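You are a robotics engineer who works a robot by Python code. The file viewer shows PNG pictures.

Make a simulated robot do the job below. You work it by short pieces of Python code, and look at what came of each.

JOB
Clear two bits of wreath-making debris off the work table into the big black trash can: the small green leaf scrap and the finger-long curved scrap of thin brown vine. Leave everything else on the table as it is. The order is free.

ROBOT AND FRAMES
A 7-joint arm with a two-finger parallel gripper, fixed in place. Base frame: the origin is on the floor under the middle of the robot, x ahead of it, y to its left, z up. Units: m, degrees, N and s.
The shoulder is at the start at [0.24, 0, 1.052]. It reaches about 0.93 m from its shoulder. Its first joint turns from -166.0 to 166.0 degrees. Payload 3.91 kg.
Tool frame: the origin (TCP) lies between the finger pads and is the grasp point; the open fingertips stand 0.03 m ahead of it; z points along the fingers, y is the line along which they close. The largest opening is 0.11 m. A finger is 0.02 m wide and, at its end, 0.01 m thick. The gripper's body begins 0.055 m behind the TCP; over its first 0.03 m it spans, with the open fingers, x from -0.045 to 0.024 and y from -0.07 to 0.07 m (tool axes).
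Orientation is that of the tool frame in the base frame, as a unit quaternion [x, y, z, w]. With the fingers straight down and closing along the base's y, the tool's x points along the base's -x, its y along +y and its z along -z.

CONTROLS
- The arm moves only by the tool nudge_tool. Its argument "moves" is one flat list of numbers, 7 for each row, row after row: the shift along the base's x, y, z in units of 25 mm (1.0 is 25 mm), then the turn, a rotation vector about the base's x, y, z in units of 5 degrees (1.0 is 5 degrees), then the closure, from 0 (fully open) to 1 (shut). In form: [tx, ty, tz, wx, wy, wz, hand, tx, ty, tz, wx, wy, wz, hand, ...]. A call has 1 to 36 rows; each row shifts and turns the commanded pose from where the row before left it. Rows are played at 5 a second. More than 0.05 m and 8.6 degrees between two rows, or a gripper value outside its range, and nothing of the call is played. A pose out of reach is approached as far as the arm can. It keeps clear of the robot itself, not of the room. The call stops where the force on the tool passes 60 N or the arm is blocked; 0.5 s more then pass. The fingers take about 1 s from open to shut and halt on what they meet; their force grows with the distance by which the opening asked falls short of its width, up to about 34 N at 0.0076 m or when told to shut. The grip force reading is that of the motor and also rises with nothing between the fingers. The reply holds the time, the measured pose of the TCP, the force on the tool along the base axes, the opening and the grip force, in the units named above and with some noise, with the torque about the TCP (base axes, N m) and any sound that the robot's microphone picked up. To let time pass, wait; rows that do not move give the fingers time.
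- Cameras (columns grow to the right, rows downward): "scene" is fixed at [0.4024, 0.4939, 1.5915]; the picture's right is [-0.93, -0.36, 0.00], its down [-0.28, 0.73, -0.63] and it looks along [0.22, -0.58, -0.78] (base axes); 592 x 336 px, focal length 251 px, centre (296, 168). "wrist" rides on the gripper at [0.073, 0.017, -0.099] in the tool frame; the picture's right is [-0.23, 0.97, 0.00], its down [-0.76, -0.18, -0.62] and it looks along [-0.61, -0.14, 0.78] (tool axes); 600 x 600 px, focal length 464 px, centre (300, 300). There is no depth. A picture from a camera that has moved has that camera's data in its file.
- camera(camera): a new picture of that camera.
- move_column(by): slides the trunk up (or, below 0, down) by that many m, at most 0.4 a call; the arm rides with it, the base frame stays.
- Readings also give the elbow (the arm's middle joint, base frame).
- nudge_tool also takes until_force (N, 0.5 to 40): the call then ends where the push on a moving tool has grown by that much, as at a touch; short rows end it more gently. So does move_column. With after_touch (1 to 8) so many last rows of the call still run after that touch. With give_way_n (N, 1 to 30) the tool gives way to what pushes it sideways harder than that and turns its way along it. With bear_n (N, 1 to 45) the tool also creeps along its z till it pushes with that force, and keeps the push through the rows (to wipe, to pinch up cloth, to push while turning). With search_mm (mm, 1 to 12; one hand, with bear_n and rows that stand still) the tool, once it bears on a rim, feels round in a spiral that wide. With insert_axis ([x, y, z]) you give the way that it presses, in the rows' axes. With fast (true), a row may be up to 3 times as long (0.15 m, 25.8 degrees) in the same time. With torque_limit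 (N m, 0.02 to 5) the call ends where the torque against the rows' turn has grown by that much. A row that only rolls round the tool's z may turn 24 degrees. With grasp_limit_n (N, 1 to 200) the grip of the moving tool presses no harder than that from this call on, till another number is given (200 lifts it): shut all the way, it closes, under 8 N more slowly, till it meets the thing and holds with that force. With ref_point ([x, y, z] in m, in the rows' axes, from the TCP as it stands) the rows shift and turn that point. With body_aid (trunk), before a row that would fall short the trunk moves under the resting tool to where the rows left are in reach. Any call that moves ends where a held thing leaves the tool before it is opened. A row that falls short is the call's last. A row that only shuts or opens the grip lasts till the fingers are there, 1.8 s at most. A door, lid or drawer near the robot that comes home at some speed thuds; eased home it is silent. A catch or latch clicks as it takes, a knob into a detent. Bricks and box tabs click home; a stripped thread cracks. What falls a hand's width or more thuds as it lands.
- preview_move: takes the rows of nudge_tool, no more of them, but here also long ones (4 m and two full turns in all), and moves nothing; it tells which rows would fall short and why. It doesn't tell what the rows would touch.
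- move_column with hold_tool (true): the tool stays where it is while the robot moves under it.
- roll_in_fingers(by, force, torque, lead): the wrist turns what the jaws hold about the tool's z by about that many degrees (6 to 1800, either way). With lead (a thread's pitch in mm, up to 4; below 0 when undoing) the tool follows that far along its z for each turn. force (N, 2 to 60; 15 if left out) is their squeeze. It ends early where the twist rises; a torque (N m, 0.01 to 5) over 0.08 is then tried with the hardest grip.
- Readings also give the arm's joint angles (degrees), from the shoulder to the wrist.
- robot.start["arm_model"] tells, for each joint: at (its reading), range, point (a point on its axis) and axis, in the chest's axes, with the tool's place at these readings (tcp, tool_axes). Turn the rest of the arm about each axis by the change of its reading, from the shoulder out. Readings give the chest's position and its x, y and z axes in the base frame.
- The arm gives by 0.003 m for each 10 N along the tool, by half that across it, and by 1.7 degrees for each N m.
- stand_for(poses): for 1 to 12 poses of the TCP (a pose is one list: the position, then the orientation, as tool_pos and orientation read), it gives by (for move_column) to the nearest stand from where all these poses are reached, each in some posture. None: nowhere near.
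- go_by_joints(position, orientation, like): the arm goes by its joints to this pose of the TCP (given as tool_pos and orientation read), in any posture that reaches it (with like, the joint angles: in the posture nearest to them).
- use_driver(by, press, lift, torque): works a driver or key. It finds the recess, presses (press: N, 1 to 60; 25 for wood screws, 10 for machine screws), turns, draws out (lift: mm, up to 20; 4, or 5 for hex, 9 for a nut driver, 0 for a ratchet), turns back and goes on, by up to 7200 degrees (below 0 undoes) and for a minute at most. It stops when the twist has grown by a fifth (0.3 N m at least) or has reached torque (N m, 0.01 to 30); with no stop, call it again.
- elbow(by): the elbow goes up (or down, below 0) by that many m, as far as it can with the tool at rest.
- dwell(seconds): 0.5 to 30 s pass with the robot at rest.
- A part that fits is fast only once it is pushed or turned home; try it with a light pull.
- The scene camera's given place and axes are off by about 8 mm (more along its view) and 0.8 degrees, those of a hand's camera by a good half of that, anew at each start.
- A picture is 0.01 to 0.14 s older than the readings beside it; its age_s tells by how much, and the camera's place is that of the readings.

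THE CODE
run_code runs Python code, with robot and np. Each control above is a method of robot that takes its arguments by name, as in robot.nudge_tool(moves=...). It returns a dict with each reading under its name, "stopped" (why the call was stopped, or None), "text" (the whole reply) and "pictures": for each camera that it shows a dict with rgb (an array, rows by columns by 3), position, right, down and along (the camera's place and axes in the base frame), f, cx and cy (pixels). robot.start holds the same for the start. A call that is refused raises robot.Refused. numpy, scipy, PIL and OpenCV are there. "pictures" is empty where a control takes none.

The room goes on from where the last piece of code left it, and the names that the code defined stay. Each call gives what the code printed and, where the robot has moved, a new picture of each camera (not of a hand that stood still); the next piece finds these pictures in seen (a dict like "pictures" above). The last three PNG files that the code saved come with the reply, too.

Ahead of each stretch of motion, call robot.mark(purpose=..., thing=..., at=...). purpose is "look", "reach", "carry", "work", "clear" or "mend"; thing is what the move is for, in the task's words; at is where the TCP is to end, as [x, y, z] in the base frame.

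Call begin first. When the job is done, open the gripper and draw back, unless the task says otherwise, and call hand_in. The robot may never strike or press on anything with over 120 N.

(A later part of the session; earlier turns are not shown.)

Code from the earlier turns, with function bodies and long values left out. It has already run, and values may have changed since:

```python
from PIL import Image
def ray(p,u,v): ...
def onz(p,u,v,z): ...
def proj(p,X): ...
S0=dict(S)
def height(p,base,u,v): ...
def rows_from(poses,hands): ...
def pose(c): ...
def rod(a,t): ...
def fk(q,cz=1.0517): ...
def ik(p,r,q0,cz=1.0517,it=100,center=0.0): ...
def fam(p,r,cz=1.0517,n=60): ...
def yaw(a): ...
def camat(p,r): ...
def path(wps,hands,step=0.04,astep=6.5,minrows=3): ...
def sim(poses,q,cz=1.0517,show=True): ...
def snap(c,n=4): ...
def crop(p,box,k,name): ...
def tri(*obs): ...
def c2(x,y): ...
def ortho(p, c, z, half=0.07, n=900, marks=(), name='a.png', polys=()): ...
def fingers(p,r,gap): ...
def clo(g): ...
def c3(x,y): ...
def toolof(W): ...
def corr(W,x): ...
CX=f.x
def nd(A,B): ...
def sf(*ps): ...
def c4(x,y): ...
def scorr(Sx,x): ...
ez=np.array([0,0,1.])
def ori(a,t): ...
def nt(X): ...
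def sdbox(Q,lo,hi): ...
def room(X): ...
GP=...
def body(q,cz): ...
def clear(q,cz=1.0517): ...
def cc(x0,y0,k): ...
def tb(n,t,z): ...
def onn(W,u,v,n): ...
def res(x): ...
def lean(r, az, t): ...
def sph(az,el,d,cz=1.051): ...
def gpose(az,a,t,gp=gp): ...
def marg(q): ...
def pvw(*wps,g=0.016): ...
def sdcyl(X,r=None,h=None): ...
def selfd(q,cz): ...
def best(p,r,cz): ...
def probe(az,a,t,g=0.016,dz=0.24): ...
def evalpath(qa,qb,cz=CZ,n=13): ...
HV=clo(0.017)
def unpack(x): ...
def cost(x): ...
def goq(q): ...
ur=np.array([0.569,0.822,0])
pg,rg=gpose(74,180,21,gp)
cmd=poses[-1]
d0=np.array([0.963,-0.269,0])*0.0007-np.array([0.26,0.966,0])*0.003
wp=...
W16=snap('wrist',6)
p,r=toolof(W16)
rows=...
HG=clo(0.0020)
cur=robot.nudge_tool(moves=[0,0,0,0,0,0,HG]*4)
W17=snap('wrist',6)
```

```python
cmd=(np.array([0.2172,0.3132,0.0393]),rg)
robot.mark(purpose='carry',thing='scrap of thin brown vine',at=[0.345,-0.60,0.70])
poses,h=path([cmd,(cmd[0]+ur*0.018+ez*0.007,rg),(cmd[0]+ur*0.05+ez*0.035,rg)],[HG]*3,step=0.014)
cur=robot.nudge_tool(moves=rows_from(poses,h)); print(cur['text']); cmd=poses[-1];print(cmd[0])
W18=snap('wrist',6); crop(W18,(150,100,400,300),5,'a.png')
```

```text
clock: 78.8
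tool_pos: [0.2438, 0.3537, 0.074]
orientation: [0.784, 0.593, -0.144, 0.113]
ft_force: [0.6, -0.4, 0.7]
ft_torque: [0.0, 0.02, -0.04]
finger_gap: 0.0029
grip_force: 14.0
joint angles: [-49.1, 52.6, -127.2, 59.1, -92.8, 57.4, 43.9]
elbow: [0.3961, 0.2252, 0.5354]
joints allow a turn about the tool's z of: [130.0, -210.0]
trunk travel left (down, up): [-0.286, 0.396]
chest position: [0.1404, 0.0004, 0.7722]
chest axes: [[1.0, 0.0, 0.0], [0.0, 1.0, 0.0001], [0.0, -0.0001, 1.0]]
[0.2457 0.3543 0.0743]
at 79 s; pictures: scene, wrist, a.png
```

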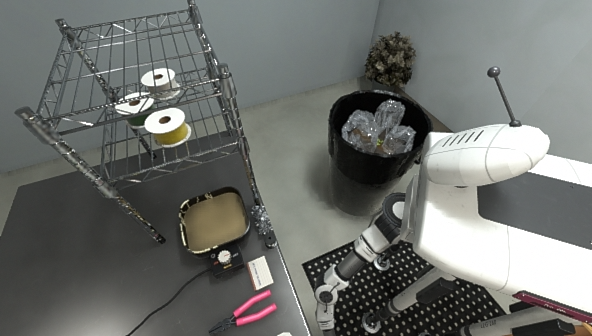

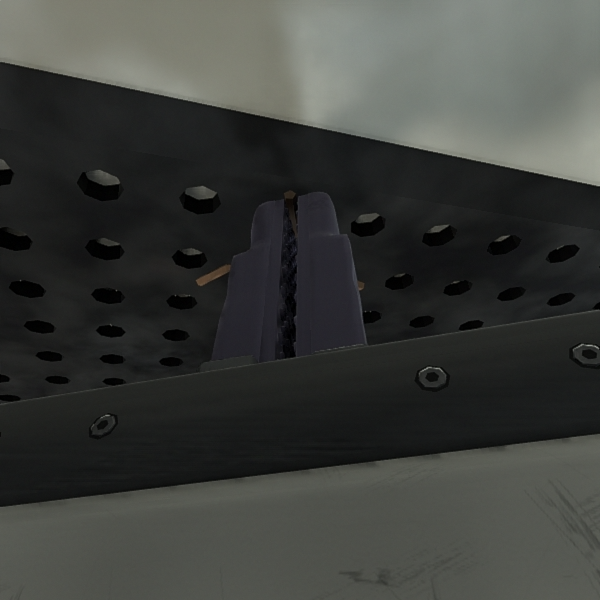

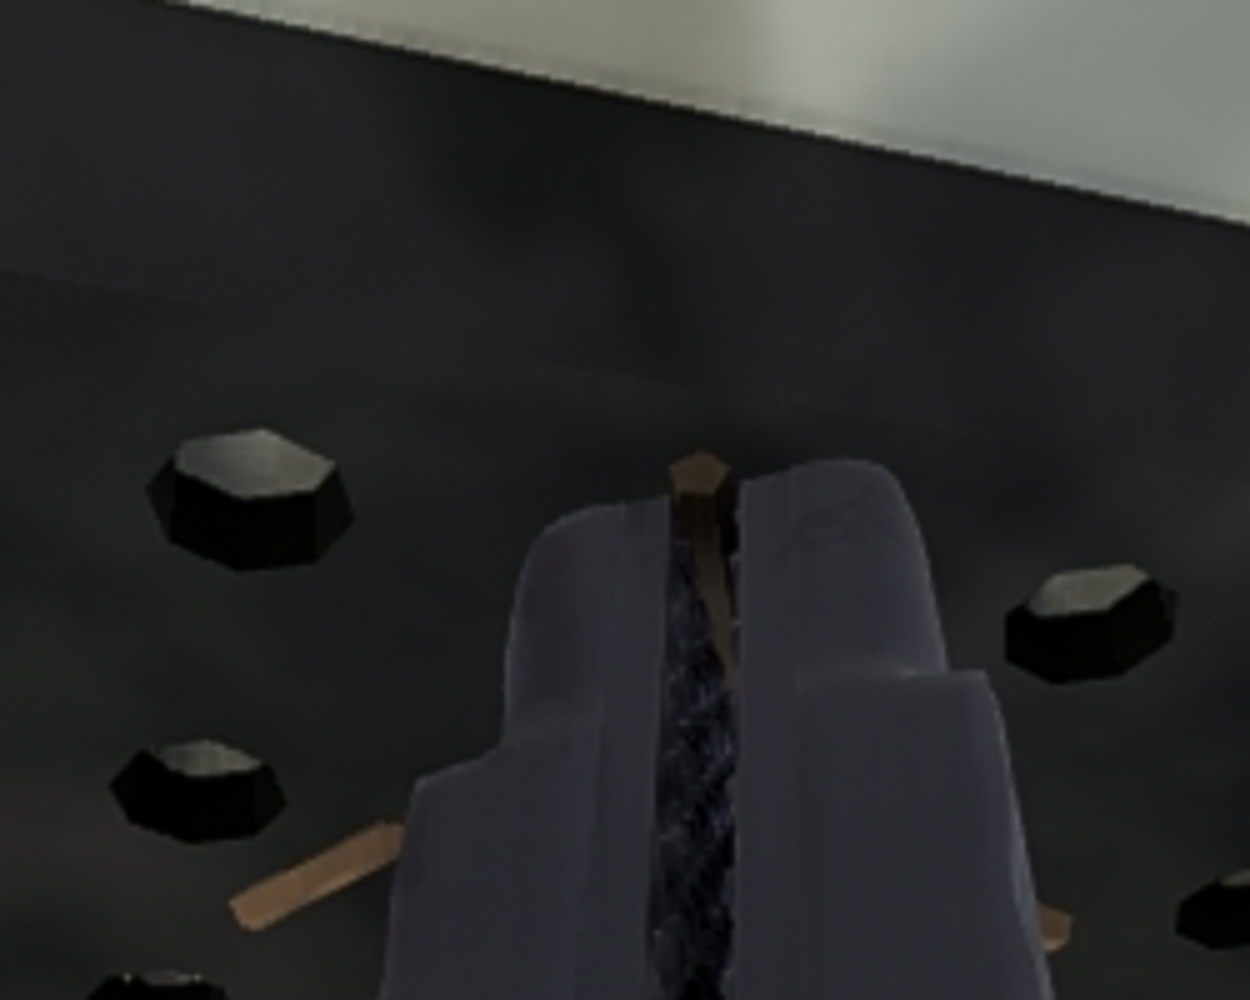

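```python
q0=np.array(cur['joint angles']);CZ=cur['chest position'][2]
UP=0.24; cz=CZ+UP
print([min(clear(q0,CZ+d).values()) for d in np.linspace(0,UP,5)])
c0=(cmd[0]+ez*UP,cmd[1])
wps=[c0,(np.array([0.37,0.28,0.305]),lean(yaw(234),55,14)),(np.array([0.49,0.15,0.32]),lean(yaw(208),35,7)),(np.array([0.56,0.01,0.42]),yaw(182)),(np.array([0.58,-0.11,0.60]),yaw(162)),(np.array([0.54,-0.25,0.79]),yaw(140)),(np.array([0.44,-0.41,0.86]),yaw(116)),(np.array([0.345,-0.53,0.83]),yaw(100))]
poses,h=path(wps,[HG]*8,step=0.043,astep=7.5)
qs=sim(poses,q0,cz=cz,show=False)
for (p,r),q in zip(poses[1:],qs):
    X,rad=body(q,cz); o=[]
    for dj in(-25,35):
        q2=q.copy();q2[2]=np.clip(q2[2]+dj,-147,147);q2[4]-=dj;q2[1]-=dj*0.6;q2,_=ik(p,r,q2,cz);o.append((q2[2].round(0),min(clear(q2,cz).values())))
    print(p.round(3),q.round(0),fk(q,cz)[0][3].round(2),list(clear(q,cz).values()),round((sdcyl(X)-rad).min(),3),np.array(o).ravel())
print(len(poses))
```

```text
[0.13, 0.13, 0.13, 0.105, 0.076]
[0.258 0.348 0.313] [ -46.   53. -129.   61.  -94.   56.   45.] [0.41 0.22 0.78] [0.073, 0.125, 0.211, 0.327, 0.328] 0.049 [-142.       0.05  -103.       0.125]
[0.283 0.334 0.311] [ -41.   54. -132.   64.  -95.   53.   49.] [0.43 0.2  0.78] [0.066, 0.116, 0.186, 0.314, 0.328] 0.052 [-144.       0.041 -108.       0.116]
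[0.32  0.313 0.308] [ -33.   56. -136.   68.  -98.   50.   53.] [0.46 0.18 0.79] [0.06, 0.105, 0.153, 0.297, 0.328] 0.06 [-146.       0.034 -116.       0.105]
[0.356 0.29  0.306] [ -26.   57. -140.   72. -100.   46.   57.] [0.49 0.15 0.79] [0.059, 0.099, 0.127, 0.282, 0.328] 0.068 [-147.       0.036 -122.       0.099]
[0.39  0.264 0.304] [ -19.   59. -143.   74. -103.   42.   61.] [0.51 0.12 0.8 ] [0.062, 0.097, 0.109, 0.271, 0.328] 0.076 [-147.       0.047 -128.       0.097]
[0.422 0.234 0.304] [ -13.   61. -146.   77. -105.   39.   65.] [0.53 0.09 0.81] [0.069, 0.101, 0.1, 0.262, 0.328] 0.085 [-147.       0.067 -133.       0.101]
[0.45  0.202 0.307] [  -4.   61. -147.   79. -110.   39.   68.] [0.54 0.04 0.81] [0.092, 0.106, 0.116, 0.268, 0.325] 0.094 [-147.       0.092 -135.       0.106]
[0.477 0.169 0.314] [   6.   62. -147.   82. -116.   40.   70.] [ 0.54 -0.01  0.82] [0.123, 0.117, 0.146, 0.283, 0.305] 0.104 [-147.       0.117 -136.       0.117]
[0.5   0.135 0.326] [  15.   63. -147.   86. -119.   41.   72.] [ 0.54 -0.06  0.83] [0.147, 0.147, 0.181, 0.297, 0.269] 0.114 [-147.       0.147 -137.       0.147]
[0.519 0.101 0.344] [  23.   66. -147.   90. -123.   42.   74.] [ 0.54 -0.11  0.84] [0.166, 0.18, 0.207, 0.312, 0.224] 0.123 [-147.       0.165 -138.       0.165]
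[0.536 0.068 0.366] [  30.   69. -147.   94. -124.   42.   77.] [ 0.53 -0.15  0.86] [0.178, 0.202, 0.222, 0.322, 0.184] 0.133 [-147.       0.178 -139.       0.131]
[0.55  0.037 0.393] [  36.   73. -147.   99. -126.   42.   80.] [ 0.52 -0.18  0.88] [0.185, 0.226, 0.232, 0.334, 0.146] 0.142 [-147.       0.147 -139.       0.098]
[0.561 0.008 0.422] [  42.   78. -146.  104. -126.   42.   83.] [ 0.51 -0.21  0.91] [0.186, 0.252, 0.237, 0.344, 0.123] 0.151 [-147.       0.127 -139.       0.076]
[ 0.569 -0.019  0.455] [  45.   83. -146.  108. -123.   42.   83.] [ 0.5  -0.24  0.94] [0.179, 0.278, 0.233, 0.349, 0.132] 0.162 [-147.       0.138 -137.       0.087]
[ 0.575 -0.043  0.489] [  49.   89. -144.  112. -119.   42.   83.] [ 0.49 -0.26  0.97] [0.17, 0.302, 0.226, 0.344, 0.134] 0.177 [-147.       0.144 -136.       0.093]
[ 0.579 -0.066  0.525] [  52.   94. -143.  115. -114.   41.   82.] [ 0.48 -0.27  1.01] [0.164, 0.327, 0.218, 0.337, 0.139] 0.196 [-147.       0.152 -134.       0.101]
[ 0.58  -0.088  0.562] [  56.  100. -141.  119. -109.   41.   81.] [ 0.46 -0.28  1.05] [0.165, 0.344, 0.216, 0.328, 0.145] 0.217 [-147.       0.159 -131.       0.111]
[ 0.58  -0.11   0.599] [  59.  106. -139.  122. -103.   40.   79.] [ 0.44 -0.29  1.08] [0.174, 0.362, 0.222, 0.318, 0.151] 0.237 [-147.       0.165 -128.       0.122]
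[ 0.578 -0.132  0.637] [  63.  111. -137.  124.  -97.   40.   76.] [ 0.42 -0.3   1.12] [0.19, 0.381, 0.234, 0.307, 0.157] 0.261 [-147.       0.169 -124.       0.132]
[ 0.575 -0.154  0.674] [  68.  117. -134.  126.  -89.   40.   72.] [ 0.39 -0.3   1.15] [0.202, 0.402, 0.253, 0.298, 0.162] 0.286 [-144.       0.169 -120.       0.143]
[ 0.569 -0.178  0.709] [  73.  122. -130.  127.  -82.   41.   67.] [ 0.36 -0.3   1.18] [0.215, 0.424, 0.276, 0.293, 0.157] 0.312 [-131.       0.157 -116.       0.156]
[ 0.56  -0.204  0.742] [  81.  124. -124.  127.  -76.   45.   63.] [ 0.32 -0.3   1.2 ] [0.237, 0.45, 0.29, 0.296, 0.129] 0.338 [-124.       0.129 -110.       0.129]
[ 0.549 -0.231  0.773] [  90.  124. -117.  126.  -73.   50.   60.] [ 0.27 -0.31  1.2 ] [0.265, 0.471, 0.312, 0.309, 0.108] 0.363 [-117.       0.108 -103.       0.108]
[ 0.534 -0.262  0.8  ] [  97.  124. -112.  125.  -70.   55.   57.] [ 0.23 -0.31  1.2 ] [0.298, 0.471, 0.342, 0.33, 0.135] 0.385 [-112.       0.135  -98.       0.135]
[ 0.516 -0.294  0.823] [ 104.  124. -108.  123.  -68.   58.   55.] [ 0.2 -0.3  1.2] [0.334, 0.471, 0.377, 0.359, 0.158] 0.404 [-108.       0.158  -94.       0.158]
[ 0.496 -0.328  0.841] [ 109.  124. -106.  121.  -65.   61.   52.] [ 0.17 -0.3   1.21] [0.357, 0.471, 0.381, 0.386, 0.176] 0.42 [-106.       0.176  -92.       0.176]
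[ 0.473 -0.363  0.853] [ 114.  124. -105.  117.  -64.   63.   50.] [ 0.15 -0.29  1.21] [0.357, 0.471, 0.381, 0.386, 0.188] 0.427 [-105.       0.188  -90.       0.188]
[ 0.449 -0.398  0.859] [ 117.  124. -106.  114.  -62.   65.   48.] [ 0.13 -0.29  1.2 ] [0.357, 0.471, 0.381, 0.386, 0.194] 0.427 [-106.       0.194  -89.       0.194]
[ 0.423 -0.432  0.859] [ 119.  123. -107.  110.  -62.   66.   46.] [ 0.12 -0.29  1.2 ] [0.357, 0.471, 0.381, 0.386, 0.194] 0.427 [-108.       0.194  -89.       0.194]
[ 0.398 -0.465  0.853] [ 120.  121. -109.  105.  -62.   66.   45.] [ 0.11 -0.29  1.19] [0.357, 0.471, 0.381, 0.386, 0.188] 0.427 [-111.       0.187  -90.       0.188]
[ 0.371 -0.498  0.842] [ 121.  119. -111.  100.  -63.   66.   43.] [ 0.1  -0.29  1.18] [0.357, 0.471, 0.381, 0.386, 0.177] 0.427 [-115.       0.177  -90.       0.177]
[ 0.354 -0.519  0.834] [ 121.  117. -113.   96.  -63.   67.   42.] [ 0.1  -0.3   1.17] [0.357, 0.471, 0.381, 0.386, 0.169] 0.427 [-120.       0.169  -91.       0.169]
[ 0.345 -0.53   0.83 ] [ 121.  117. -114.   94.  -63.   67.   42.] [ 0.1  -0.3   1.16] [0.357, 0.471, 0.381, 0.386, 0.165] 0.427 [-123.       0.165  -91.       0.165]
34
at 79 s; pictures: none, as the robot has not moved
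```

```python
robot.mark(purpose='carry',thing='scrap of thin brown vine',at=[0.335,-0.55,0.72])
cur=robot.move_column(by=0.22); print(cur['text']); cmd=(cmd[0]+ez*0.22,cmd[1]); print(cmd[0])
q0=np.array(cur['joint angles']);CZ=cur['chest position'][2]
wps=[cmd,(np.array([0.37,0.28,0.28]),lean(yaw(234),55,14)),(np.array([0.49,0.15,0.295]),lean(yaw(208),35,7)),(np.array([0.565,0.015,0.41]),yaw(182)),(np.array([0.595,-0.11,0.60]),yaw(162)),(np.array([0.56,-0.25,0.79]),yaw(140)),(np.array([0.46,-0.41,0.85]),yaw(116)),(np.array([0.345,-0.54,0.82]),yaw(100))]
poses,h=path(wps,[HG]*8,step=0.042,astep=7.5)
qs=sim(poses,q0,cz=CZ,show=False)
print([min(clear(q,CZ).values()) for q in qs],len(poses))
rows=rows_from(poses,h)
print(robot.preview_move(moves=rows)['text'])
```

```text
clock: 82.1
tool_pos: [0.2461, 0.3529, 0.293]
orientation: [0.784, 0.593, -0.143, 0.113]
ft_force: [-0.3, 0.1, 0.6]
ft_torque: [0.01, -0.01, 0.01]
finger_gap: 0.0029
grip_force: 14.2
joint angles: [-49.3, 52.6, -127.2, 59.0, -92.6, 57.3, 43.8]
elbow: [0.3985, 0.2289, 0.7583]
trunk travel left (down, up): [-0.506, 0.176]
chest position: [0.1405, 0.0003, 0.99]
chest axes: [[1.0, 0.0, -0.0002], [0.0, 1.0, 0.0], [0.0002, 0.0, 1.0]]
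[0.2457 0.3543 0.2943]
[0.079, 0.073, 0.068, 0.066, 0.068, 0.073, 0.091, 0.113, 0.137, 0.168, 0.179, 0.169, 0.136, 0.125, 0.134, 0.136, 0.139, 0.143, 0.151, 0.157, 0.161, 0.162, 0.143, 0.114, 0.127, 0.149, 0.165, 0.177, 0.183, 0.185, 0.182, 0.175, 0.165, 0.159, 0.155] 36
would fall short: row 31, 33, 34, 35 (row 31: the arm would meet the robot's body; short by 0.021 m and 2.0 degrees; another posture of the arm reaches the last pose; with body_aid the robot looks for a place from which the rows are in reach)
at 82 s; pictures: scene, wrist
```

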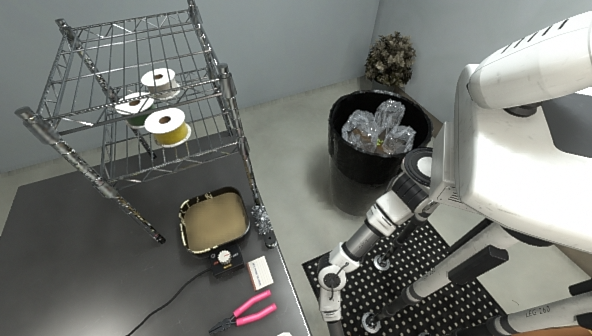

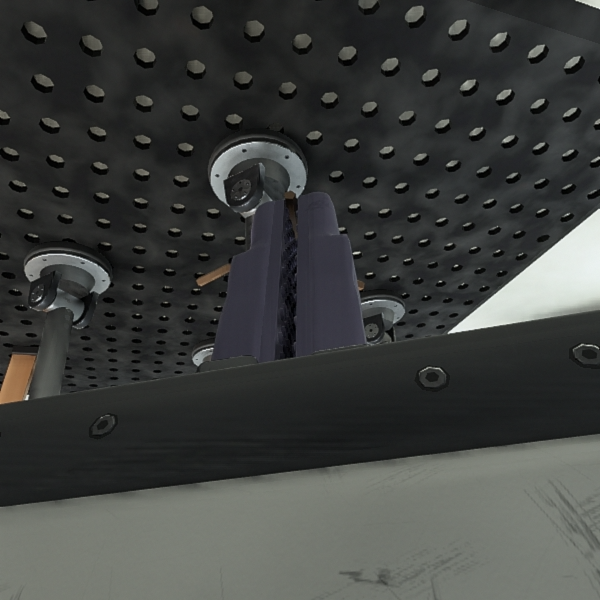

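```python
for e1,e2,e3,e4 in(((0.58,-0.26,0.79),(0.51,-0.44,0.83),(0.37,-0.57,0.81),(0.335,-0.575,0.72)),((0.58,-0.26,0.79),(0.52,-0.45,0.83),(0.40,-0.58,0.81),(0.34,-0.60,0.72))):
    w=wps[:5]+[(np.array(e1),yaw(140)),(np.array(e2),yaw(120)),(np.array(e3),yaw(105))]
    poses,h=path(w,[HG]*8,step=0.043,astep=7.5)
    rows=rows_from(poses,h);print(len(poses))
    print(robot.preview_move(moves=rows_from(poses[:1]+poses[2:]+[(np.array(e4),yaw(105))],[HG]*40))['text'])
```

```text
36
every row is in reach
35
every row is in reach
at 82 s; pictures: scene, wrist
```

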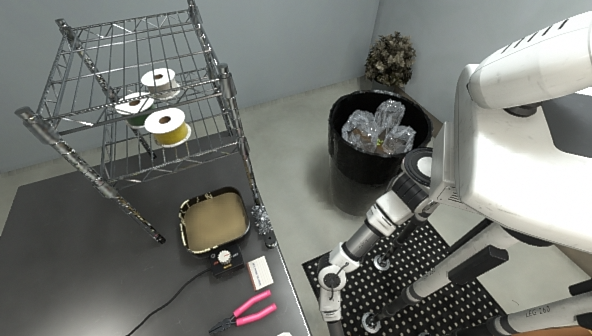

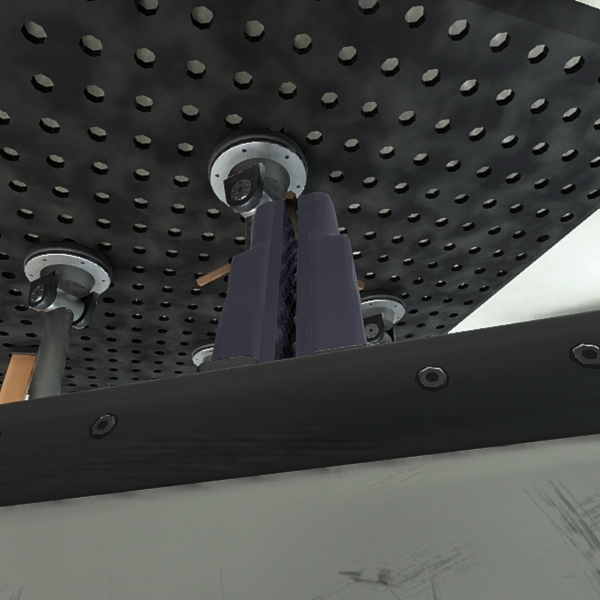

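```python
w=wps[:5]+[(np.array((0.58,-0.26,0.79)),yaw(140)),(np.array((0.51,-0.44,0.83)),yaw(120)),(np.array((0.37,-0.57,0.82)),yaw(105))]
poses,h=path(w,[HG]*8,step=0.043,astep=7.5)
rows=rows_from(poses,[HG]*40)
qs=sim(poses,q0,cz=CZ,show=False); m=min(min(clear(q,CZ).values()) for q in qs)
pv=robot.preview_move(moves=rows)['text'];print(pv,m)
if pv.startswith('every') and m>0.05:
    cur=robot.nudge_tool(moves=rows); print(cur['text']); cmd=poses[-1]
    W19=snap('wrist',4); crop(W19,(0,0,600,400),2,'a.png')
```

```text
every row is in reach 0.066
clock: 89.5
tool_pos: [0.3686, -0.5696, 0.8192]
orientation: [0.793, -0.609, -0.001, 0.006]
ft_force: [-0.2, 1.1, -0.5]
ft_torque: [0.01, 0.01, 0.02]
finger_gap: 0.0029
grip_force: 13.9
joint angles: [117.4, 106.9, -104.5, 83.6, -71.8, 78.3, 37.2]
elbow: [0.1109, -0.3249, 1.0857]
joints allow a turn about the tool's z of: [70.0, -10.0]
trunk travel left (down, up): [-0.506, 0.176]
chest position: [0.1404, 0.0004, 0.9901]
chest axes: [[1.0, -0.0001, 0.0], [0.0001, 1.0, -0.0001], [0.0, 0.0001, 1.0]]
at 89 s; pictures: scene, wrist, a.png
```

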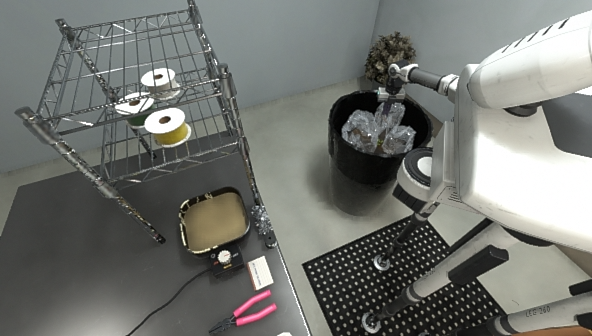

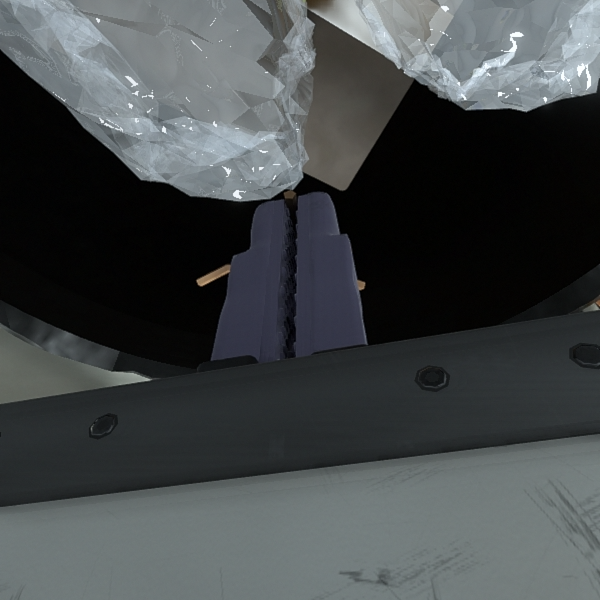

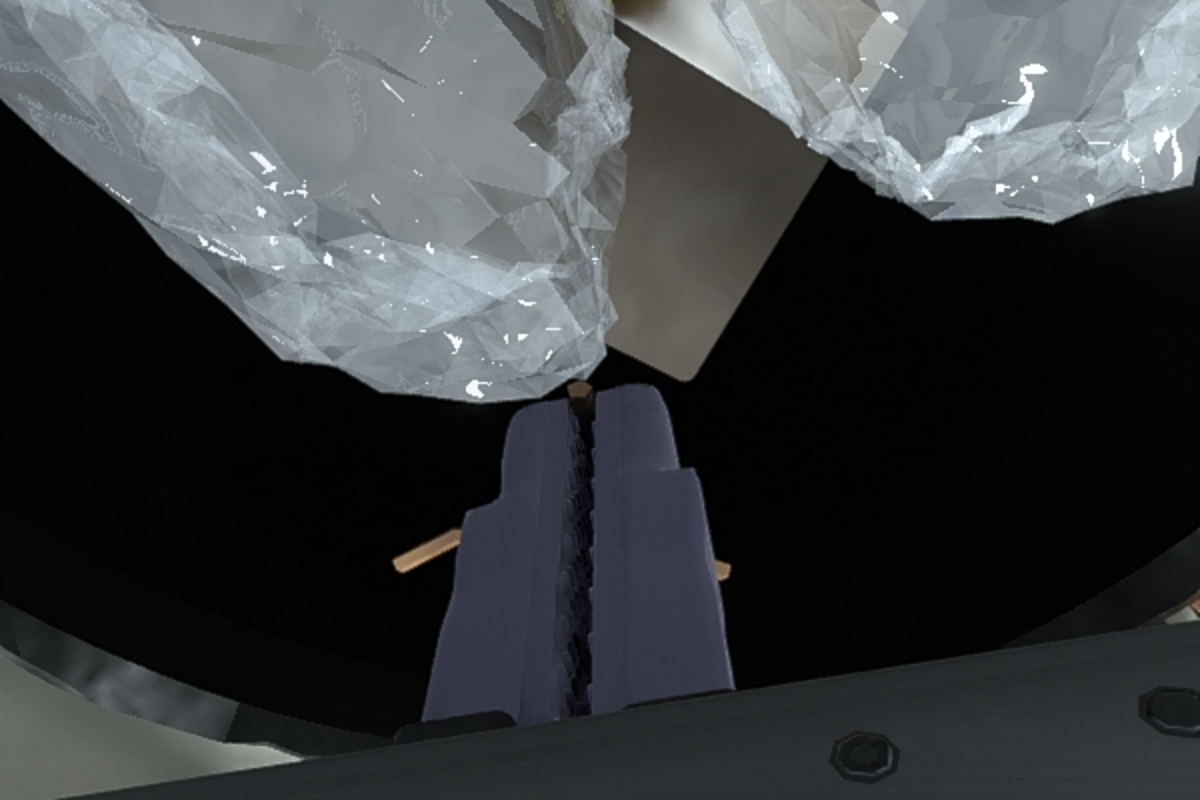

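```python
W19c=corr(W19,CX)
print('corner',onz(W19c,345,191,0.522),'bare',onz(W19c,355,85,0.522))
for z in(0.58,0.63,0.68): print(z,'wad1',onz(W19c,315,55,z),onz(W19c,308,160,z),'wad3',onz(W19c,400,68,z),onz(W19c,465,110,z))
print('rim',onz(W19c,195,370,0.675),onz(W19c,500,323,0.675))
drop=np.array([0.322,-0.555,0.715])
poses,h=path([cmd,(np.array([0.335,-0.559,0.775]),yaw(103)),(drop,yaw(102))],[HG]*3,step=0.03)
rows=rows_from(poses,[HG]*40)
print(robot.preview_move(moves=rows+rows_from([poses[-1],(np.array([0.35,-0.58,0.88]),yaw(102))],[0.5]))['text'])
```

```text
corner [ 0.3199 -0.4606  0.522 ] bare [ 0.3208 -0.5522  0.522 ]
0.58 wad1 [ 0.3566 -0.583   0.58  ] [ 0.3579 -0.5113  0.58  ] wad3 [ 0.2988 -0.5772  0.58  ] [ 0.2478 -0.5518  0.58  ]
0.63 wad1 [ 0.3587 -0.5919  0.63  ] [ 0.3598 -0.5306  0.63  ] wad3 [ 0.3093 -0.587   0.63  ] [ 0.2657 -0.5652  0.63  ]
0.68 wad1 [ 0.3608 -0.6008  0.68  ] [ 0.3617 -0.5499  0.68  ] wad3 [ 0.3198 -0.5967  0.68  ] [ 0.2837 -0.5786  0.68  ]
rim [ 0.4402 -0.3796  0.675 ] [ 0.2198 -0.4343  0.675 ]
would fall short: row 1, 2, 3, 4, 5, 6, 7 (row 1: the arm would meet the robot's body; short by 0.009 m and 0.0 degrees; another posture of the arm reaches the last pose; with body_aid the robot looks for a place from which the rows are in reach)
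at 89 s; pictures: scene, wrist
```

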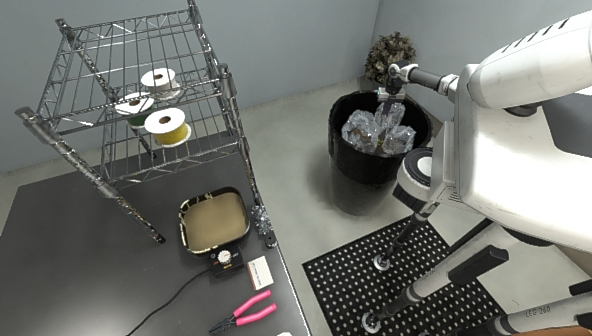

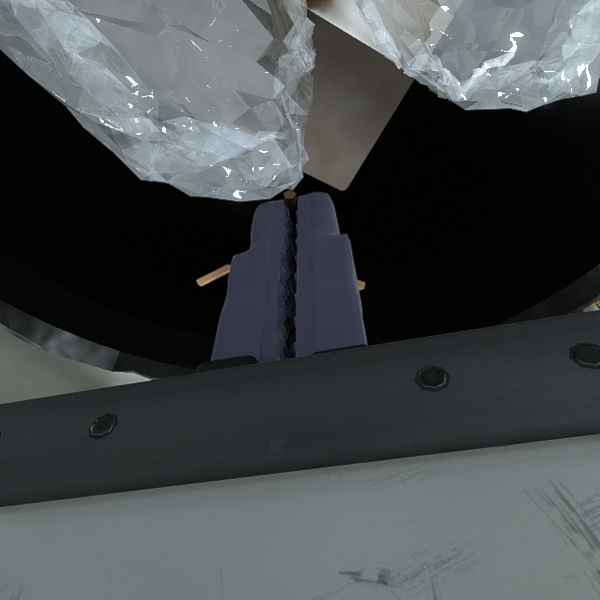

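```python
drop=np.array([0.330,-0.560,0.725]); okp=None
for az,t in((-30,14),(-30,18),(-40,22),(-45,27)):
    rd=lean(yaw(105),az,t)
    poses,h=path([cmd,(drop,rd)],[HG]*2,step=0.025)
    rows=rows_from(poses,[HG]*40)
    tx=robot.preview_move(moves=rows+rows_from([poses[-1],(np.array([0.41,-0.60,0.88]),lean(yaw(105),az,8))],[0.5]))['text'];print(az,t,tx)
    if tx.startswith('every') and okp is None: okp=(poses,rows,rd)
if okp:
    poses,rows,rd=okp
    print('vine centre',drop+rd.apply([-0.02,0,0.04]),'lowest body',(drop+rd.apply(GP))[:,2].min())
    robot.mark(purpose='carry',thing='scrap of thin brown vine',at=[float(x) for x in drop])
    cur=robot.nudge_tool(moves=rows); print(cur['text']); cmd=poses[-1]
```

```text
-30 14 every row is in reach
-30 18 every row is in reach
-40 22 every row is in reach
-45 27 every row is in reach
vine centre [ 0.3168 -0.5361  0.6896] lowest body 0.7622861913329531
clock: 91.1
tool_pos: [0.3284, -0.5595, 0.7228]
orientation: [0.788, -0.604, -0.121, 0.021]
ft_force: [-0.6, 0.3, 0.1]
ft_torque: [0.04, 0.03, 0.0]
finger_gap: 0.0029
grip_force: 13.5
joint angles: [112.4, 101.2, -115.0, 78.7, -76.0, 82.3, 36.3]
elbow: [0.1336, -0.343, 1.0432]
joints allow a turn about the tool's z of: [140.0, -210.0]
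trunk travel left (down, up): [-0.506, 0.176]
chest position: [0.1405, 0.0003, 0.9901]
chest axes: [[1.0, 0.0, -0.0001], [0.0, 1.0, 0.0], [0.0001, 0.0, 1.0]]
at 91 s; pictures: scene, wrist
```

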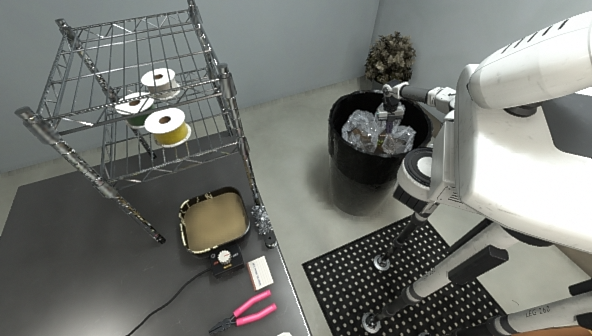

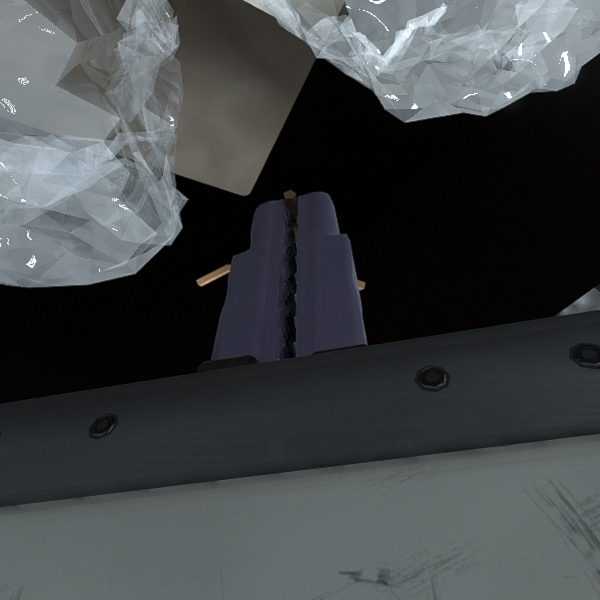

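```python
robot.mark(purpose='clear',thing='scrap of thin brown vine',at=[0.41,-0.60,0.88])
cur=robot.nudge_tool(moves=[0,0,0,0,0,0,clo(0.02),0,0,0,0,0,0,clo(0.05),0,0,0,0,0,0,clo(0.05)]); print(cur['text'])
W20=snap('wrist',4); crop(W20,(0,0,600,400),2,'a.png')
```

```text
clock: 92.7
tool_pos: [0.3285, -0.5595, 0.723]
orientation: [0.788, -0.604, -0.121, 0.021]
ft_force: [0.3, -0.3, -1.1]
mean force: [0.09, -0.17, 0.14]
ft_torque: [0.01, 0.0, -0.01]
finger_gap: 0.05
grip_force: 0.0
joint angles: [112.4, 101.2, -114.9, 78.8, -76.0, 82.3, 36.3]
elbow: [0.1332, -0.3403, 1.0439]
joints allow a turn about the tool's z of: [140.0, -210.0]
trunk travel left (down, up): [-0.506, 0.176]
chest position: [0.1404, 0.0003, 0.9901]
chest axes: [[1.0, 0.0, 0.0], [0.0, 1.0, 0.0], [0.0, 0.0, 1.0]]
heard: thud
at 93 s; pictures: scene, wrist, a.png
```

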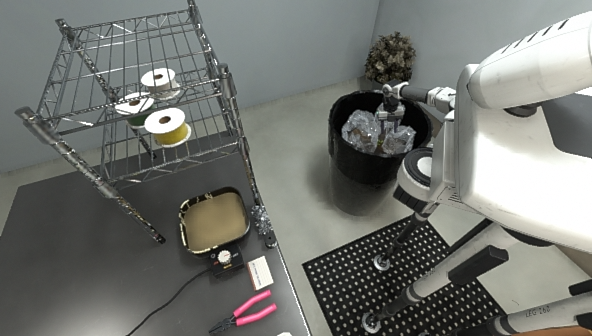

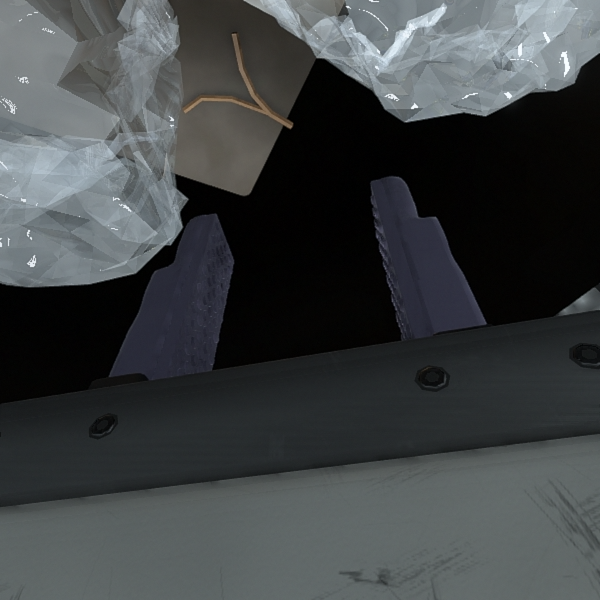

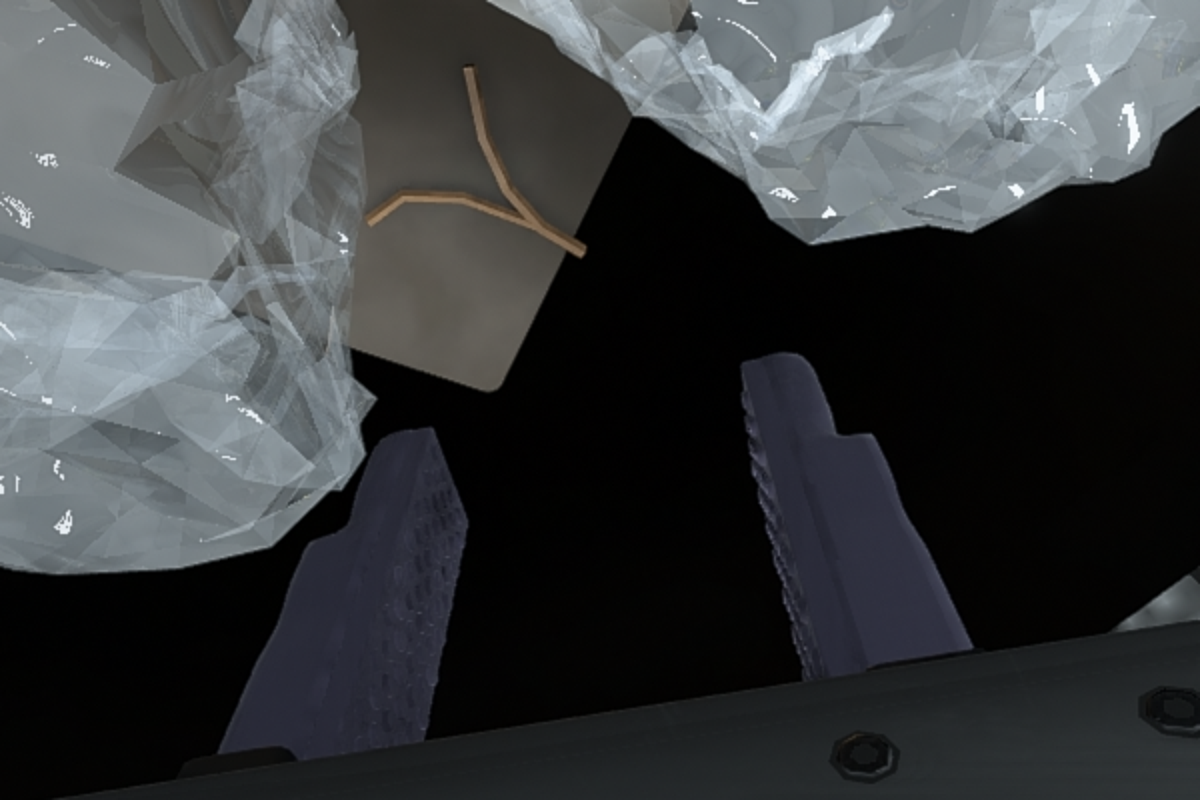

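```python
end=np.array([0.385,-0.645,0.90])
poses,h=path([cmd,(np.array([0.348,-0.585,0.80]),lean(yaw(105),-30,9)),(end,yaw(105))],[clo(0.05),0.3,0],step=0.035)
rows=rows_from(poses,h)
pv=robot.preview_move(moves=rows)['text'];print(pv)
if pv.startswith('every'):
    robot.mark(purpose='clear',thing='scrap of thin brown vine',at=[float(x) for x in end])
    cur=robot.nudge_tool(moves=rows); print(cur['text']); cmd=poses[-1]
W21=snap('wrist',4); crop(W21,(100,0,550,300),3,'a.png')
S21=snap('scene',10)
box=(0,0,320,336)
Image.fromarray(np.hstack([np.array(Image.fromarray(P_['rgb']).crop(box).resize((800,840),Image.BICUBIC)) for P_ in(S0,S21)])).save('b.png')
Image.fromarray((nd(S21,S0)*6).clip(0,255).astype('uint8')).resize((592*2,336*2),Image.NEAREST).save('c.png')
```

```text
every row is in reach
clock: 94.7
tool_pos: [0.3831, -0.6437, 0.898]
orientation: [0.793, -0.609, -0.003, 0.005]
ft_force: [0.4, 0.3, 0.0]
ft_torque: [-0.01, 0.0, 0.0]
finger_gap: 0.1098
grip_force: 0.1
joint angles: [104.6, 108.1, -103.7, 55.6, -68.1, 89.5, 23.7]
elbow: [0.1848, -0.342, 1.0947]
joints allow a turn about the tool's z of: [120.0, -190.0]
trunk travel left (down, up): [-0.506, 0.176]
chest position: [0.1404, 0.0003, 0.9901]
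chest axes: [[1.0, 0.0, 0.0], [0.0, 1.0, -0.0001], [0.0, 0.0001, 1.0]]
at 95 s; pictures: scene, wrist, a.png, b.png, c.png
```

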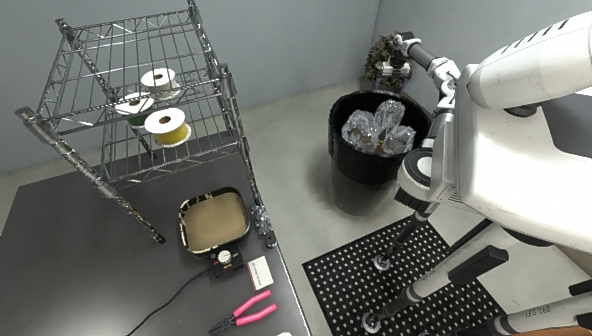

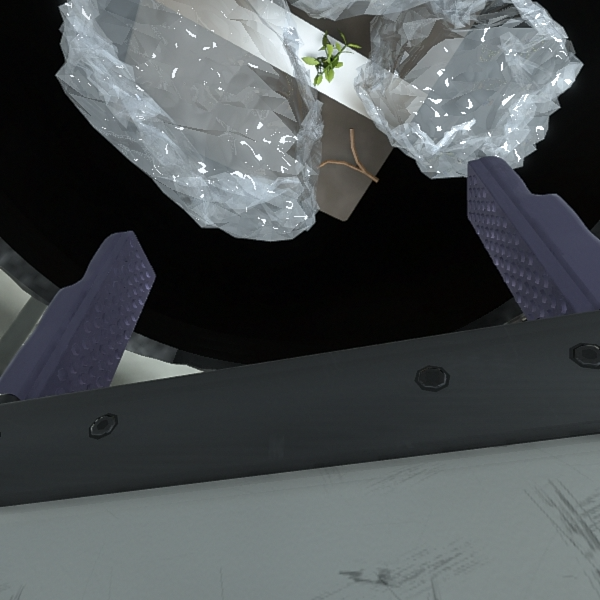

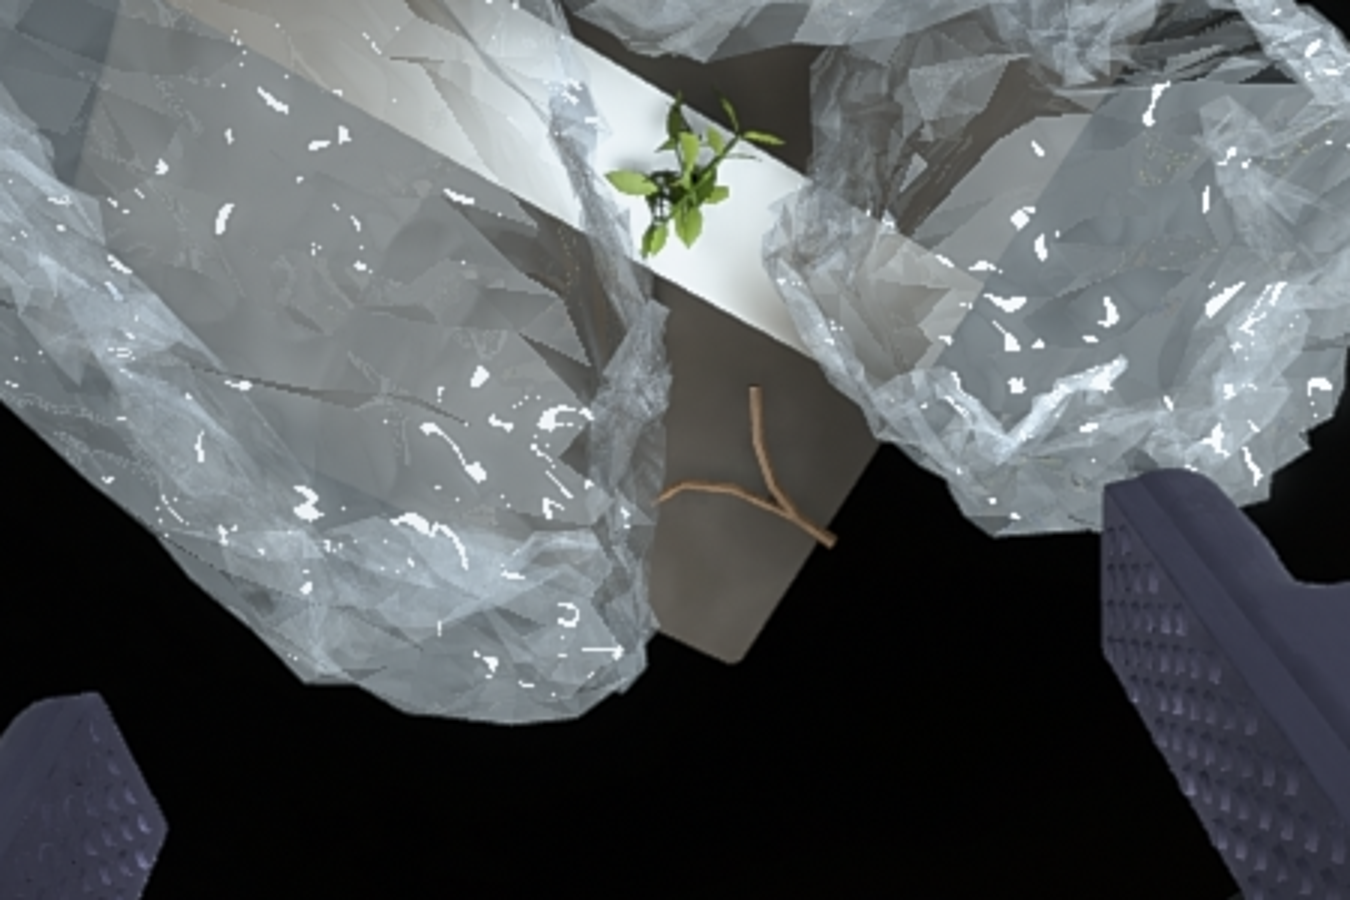

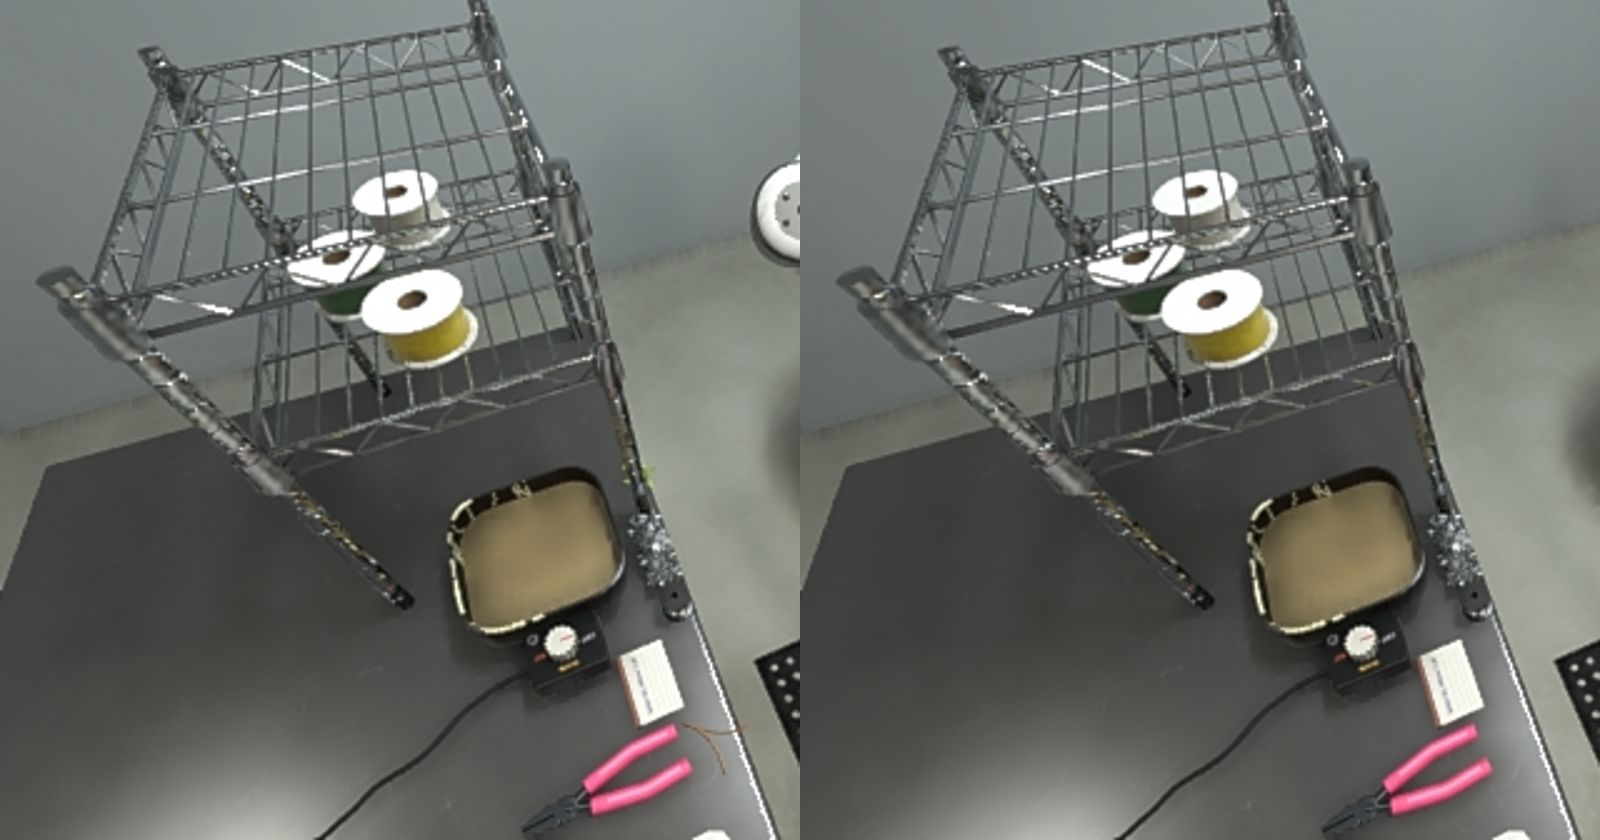

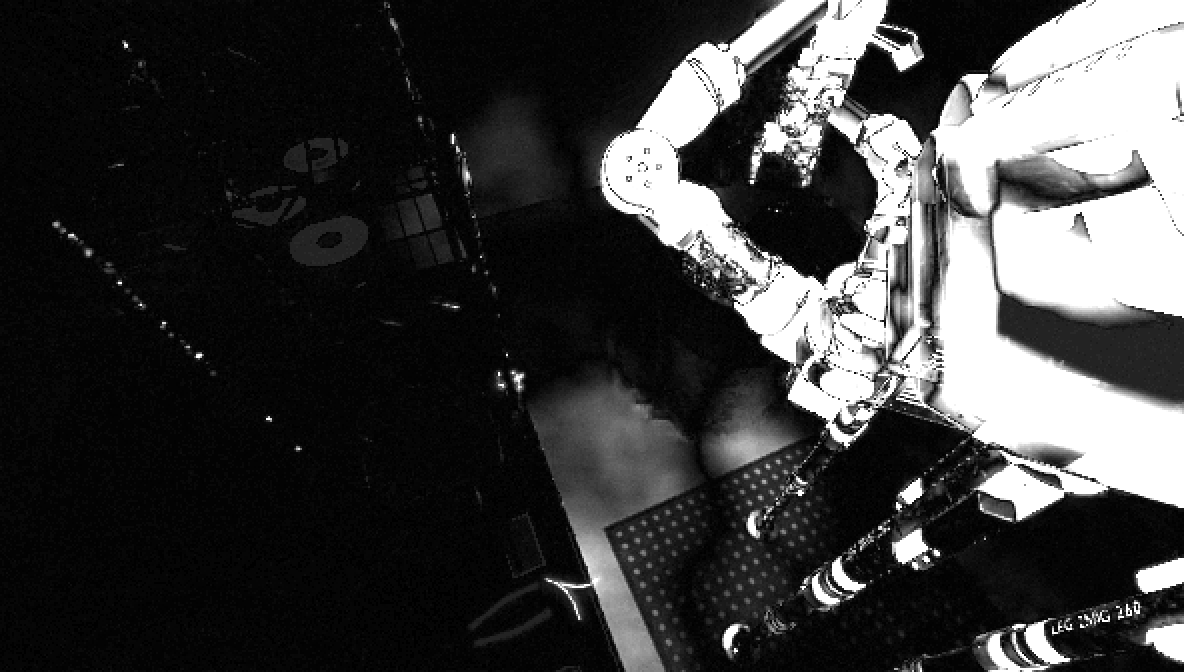

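Request:
hand_in()

```text
Handed in.
```

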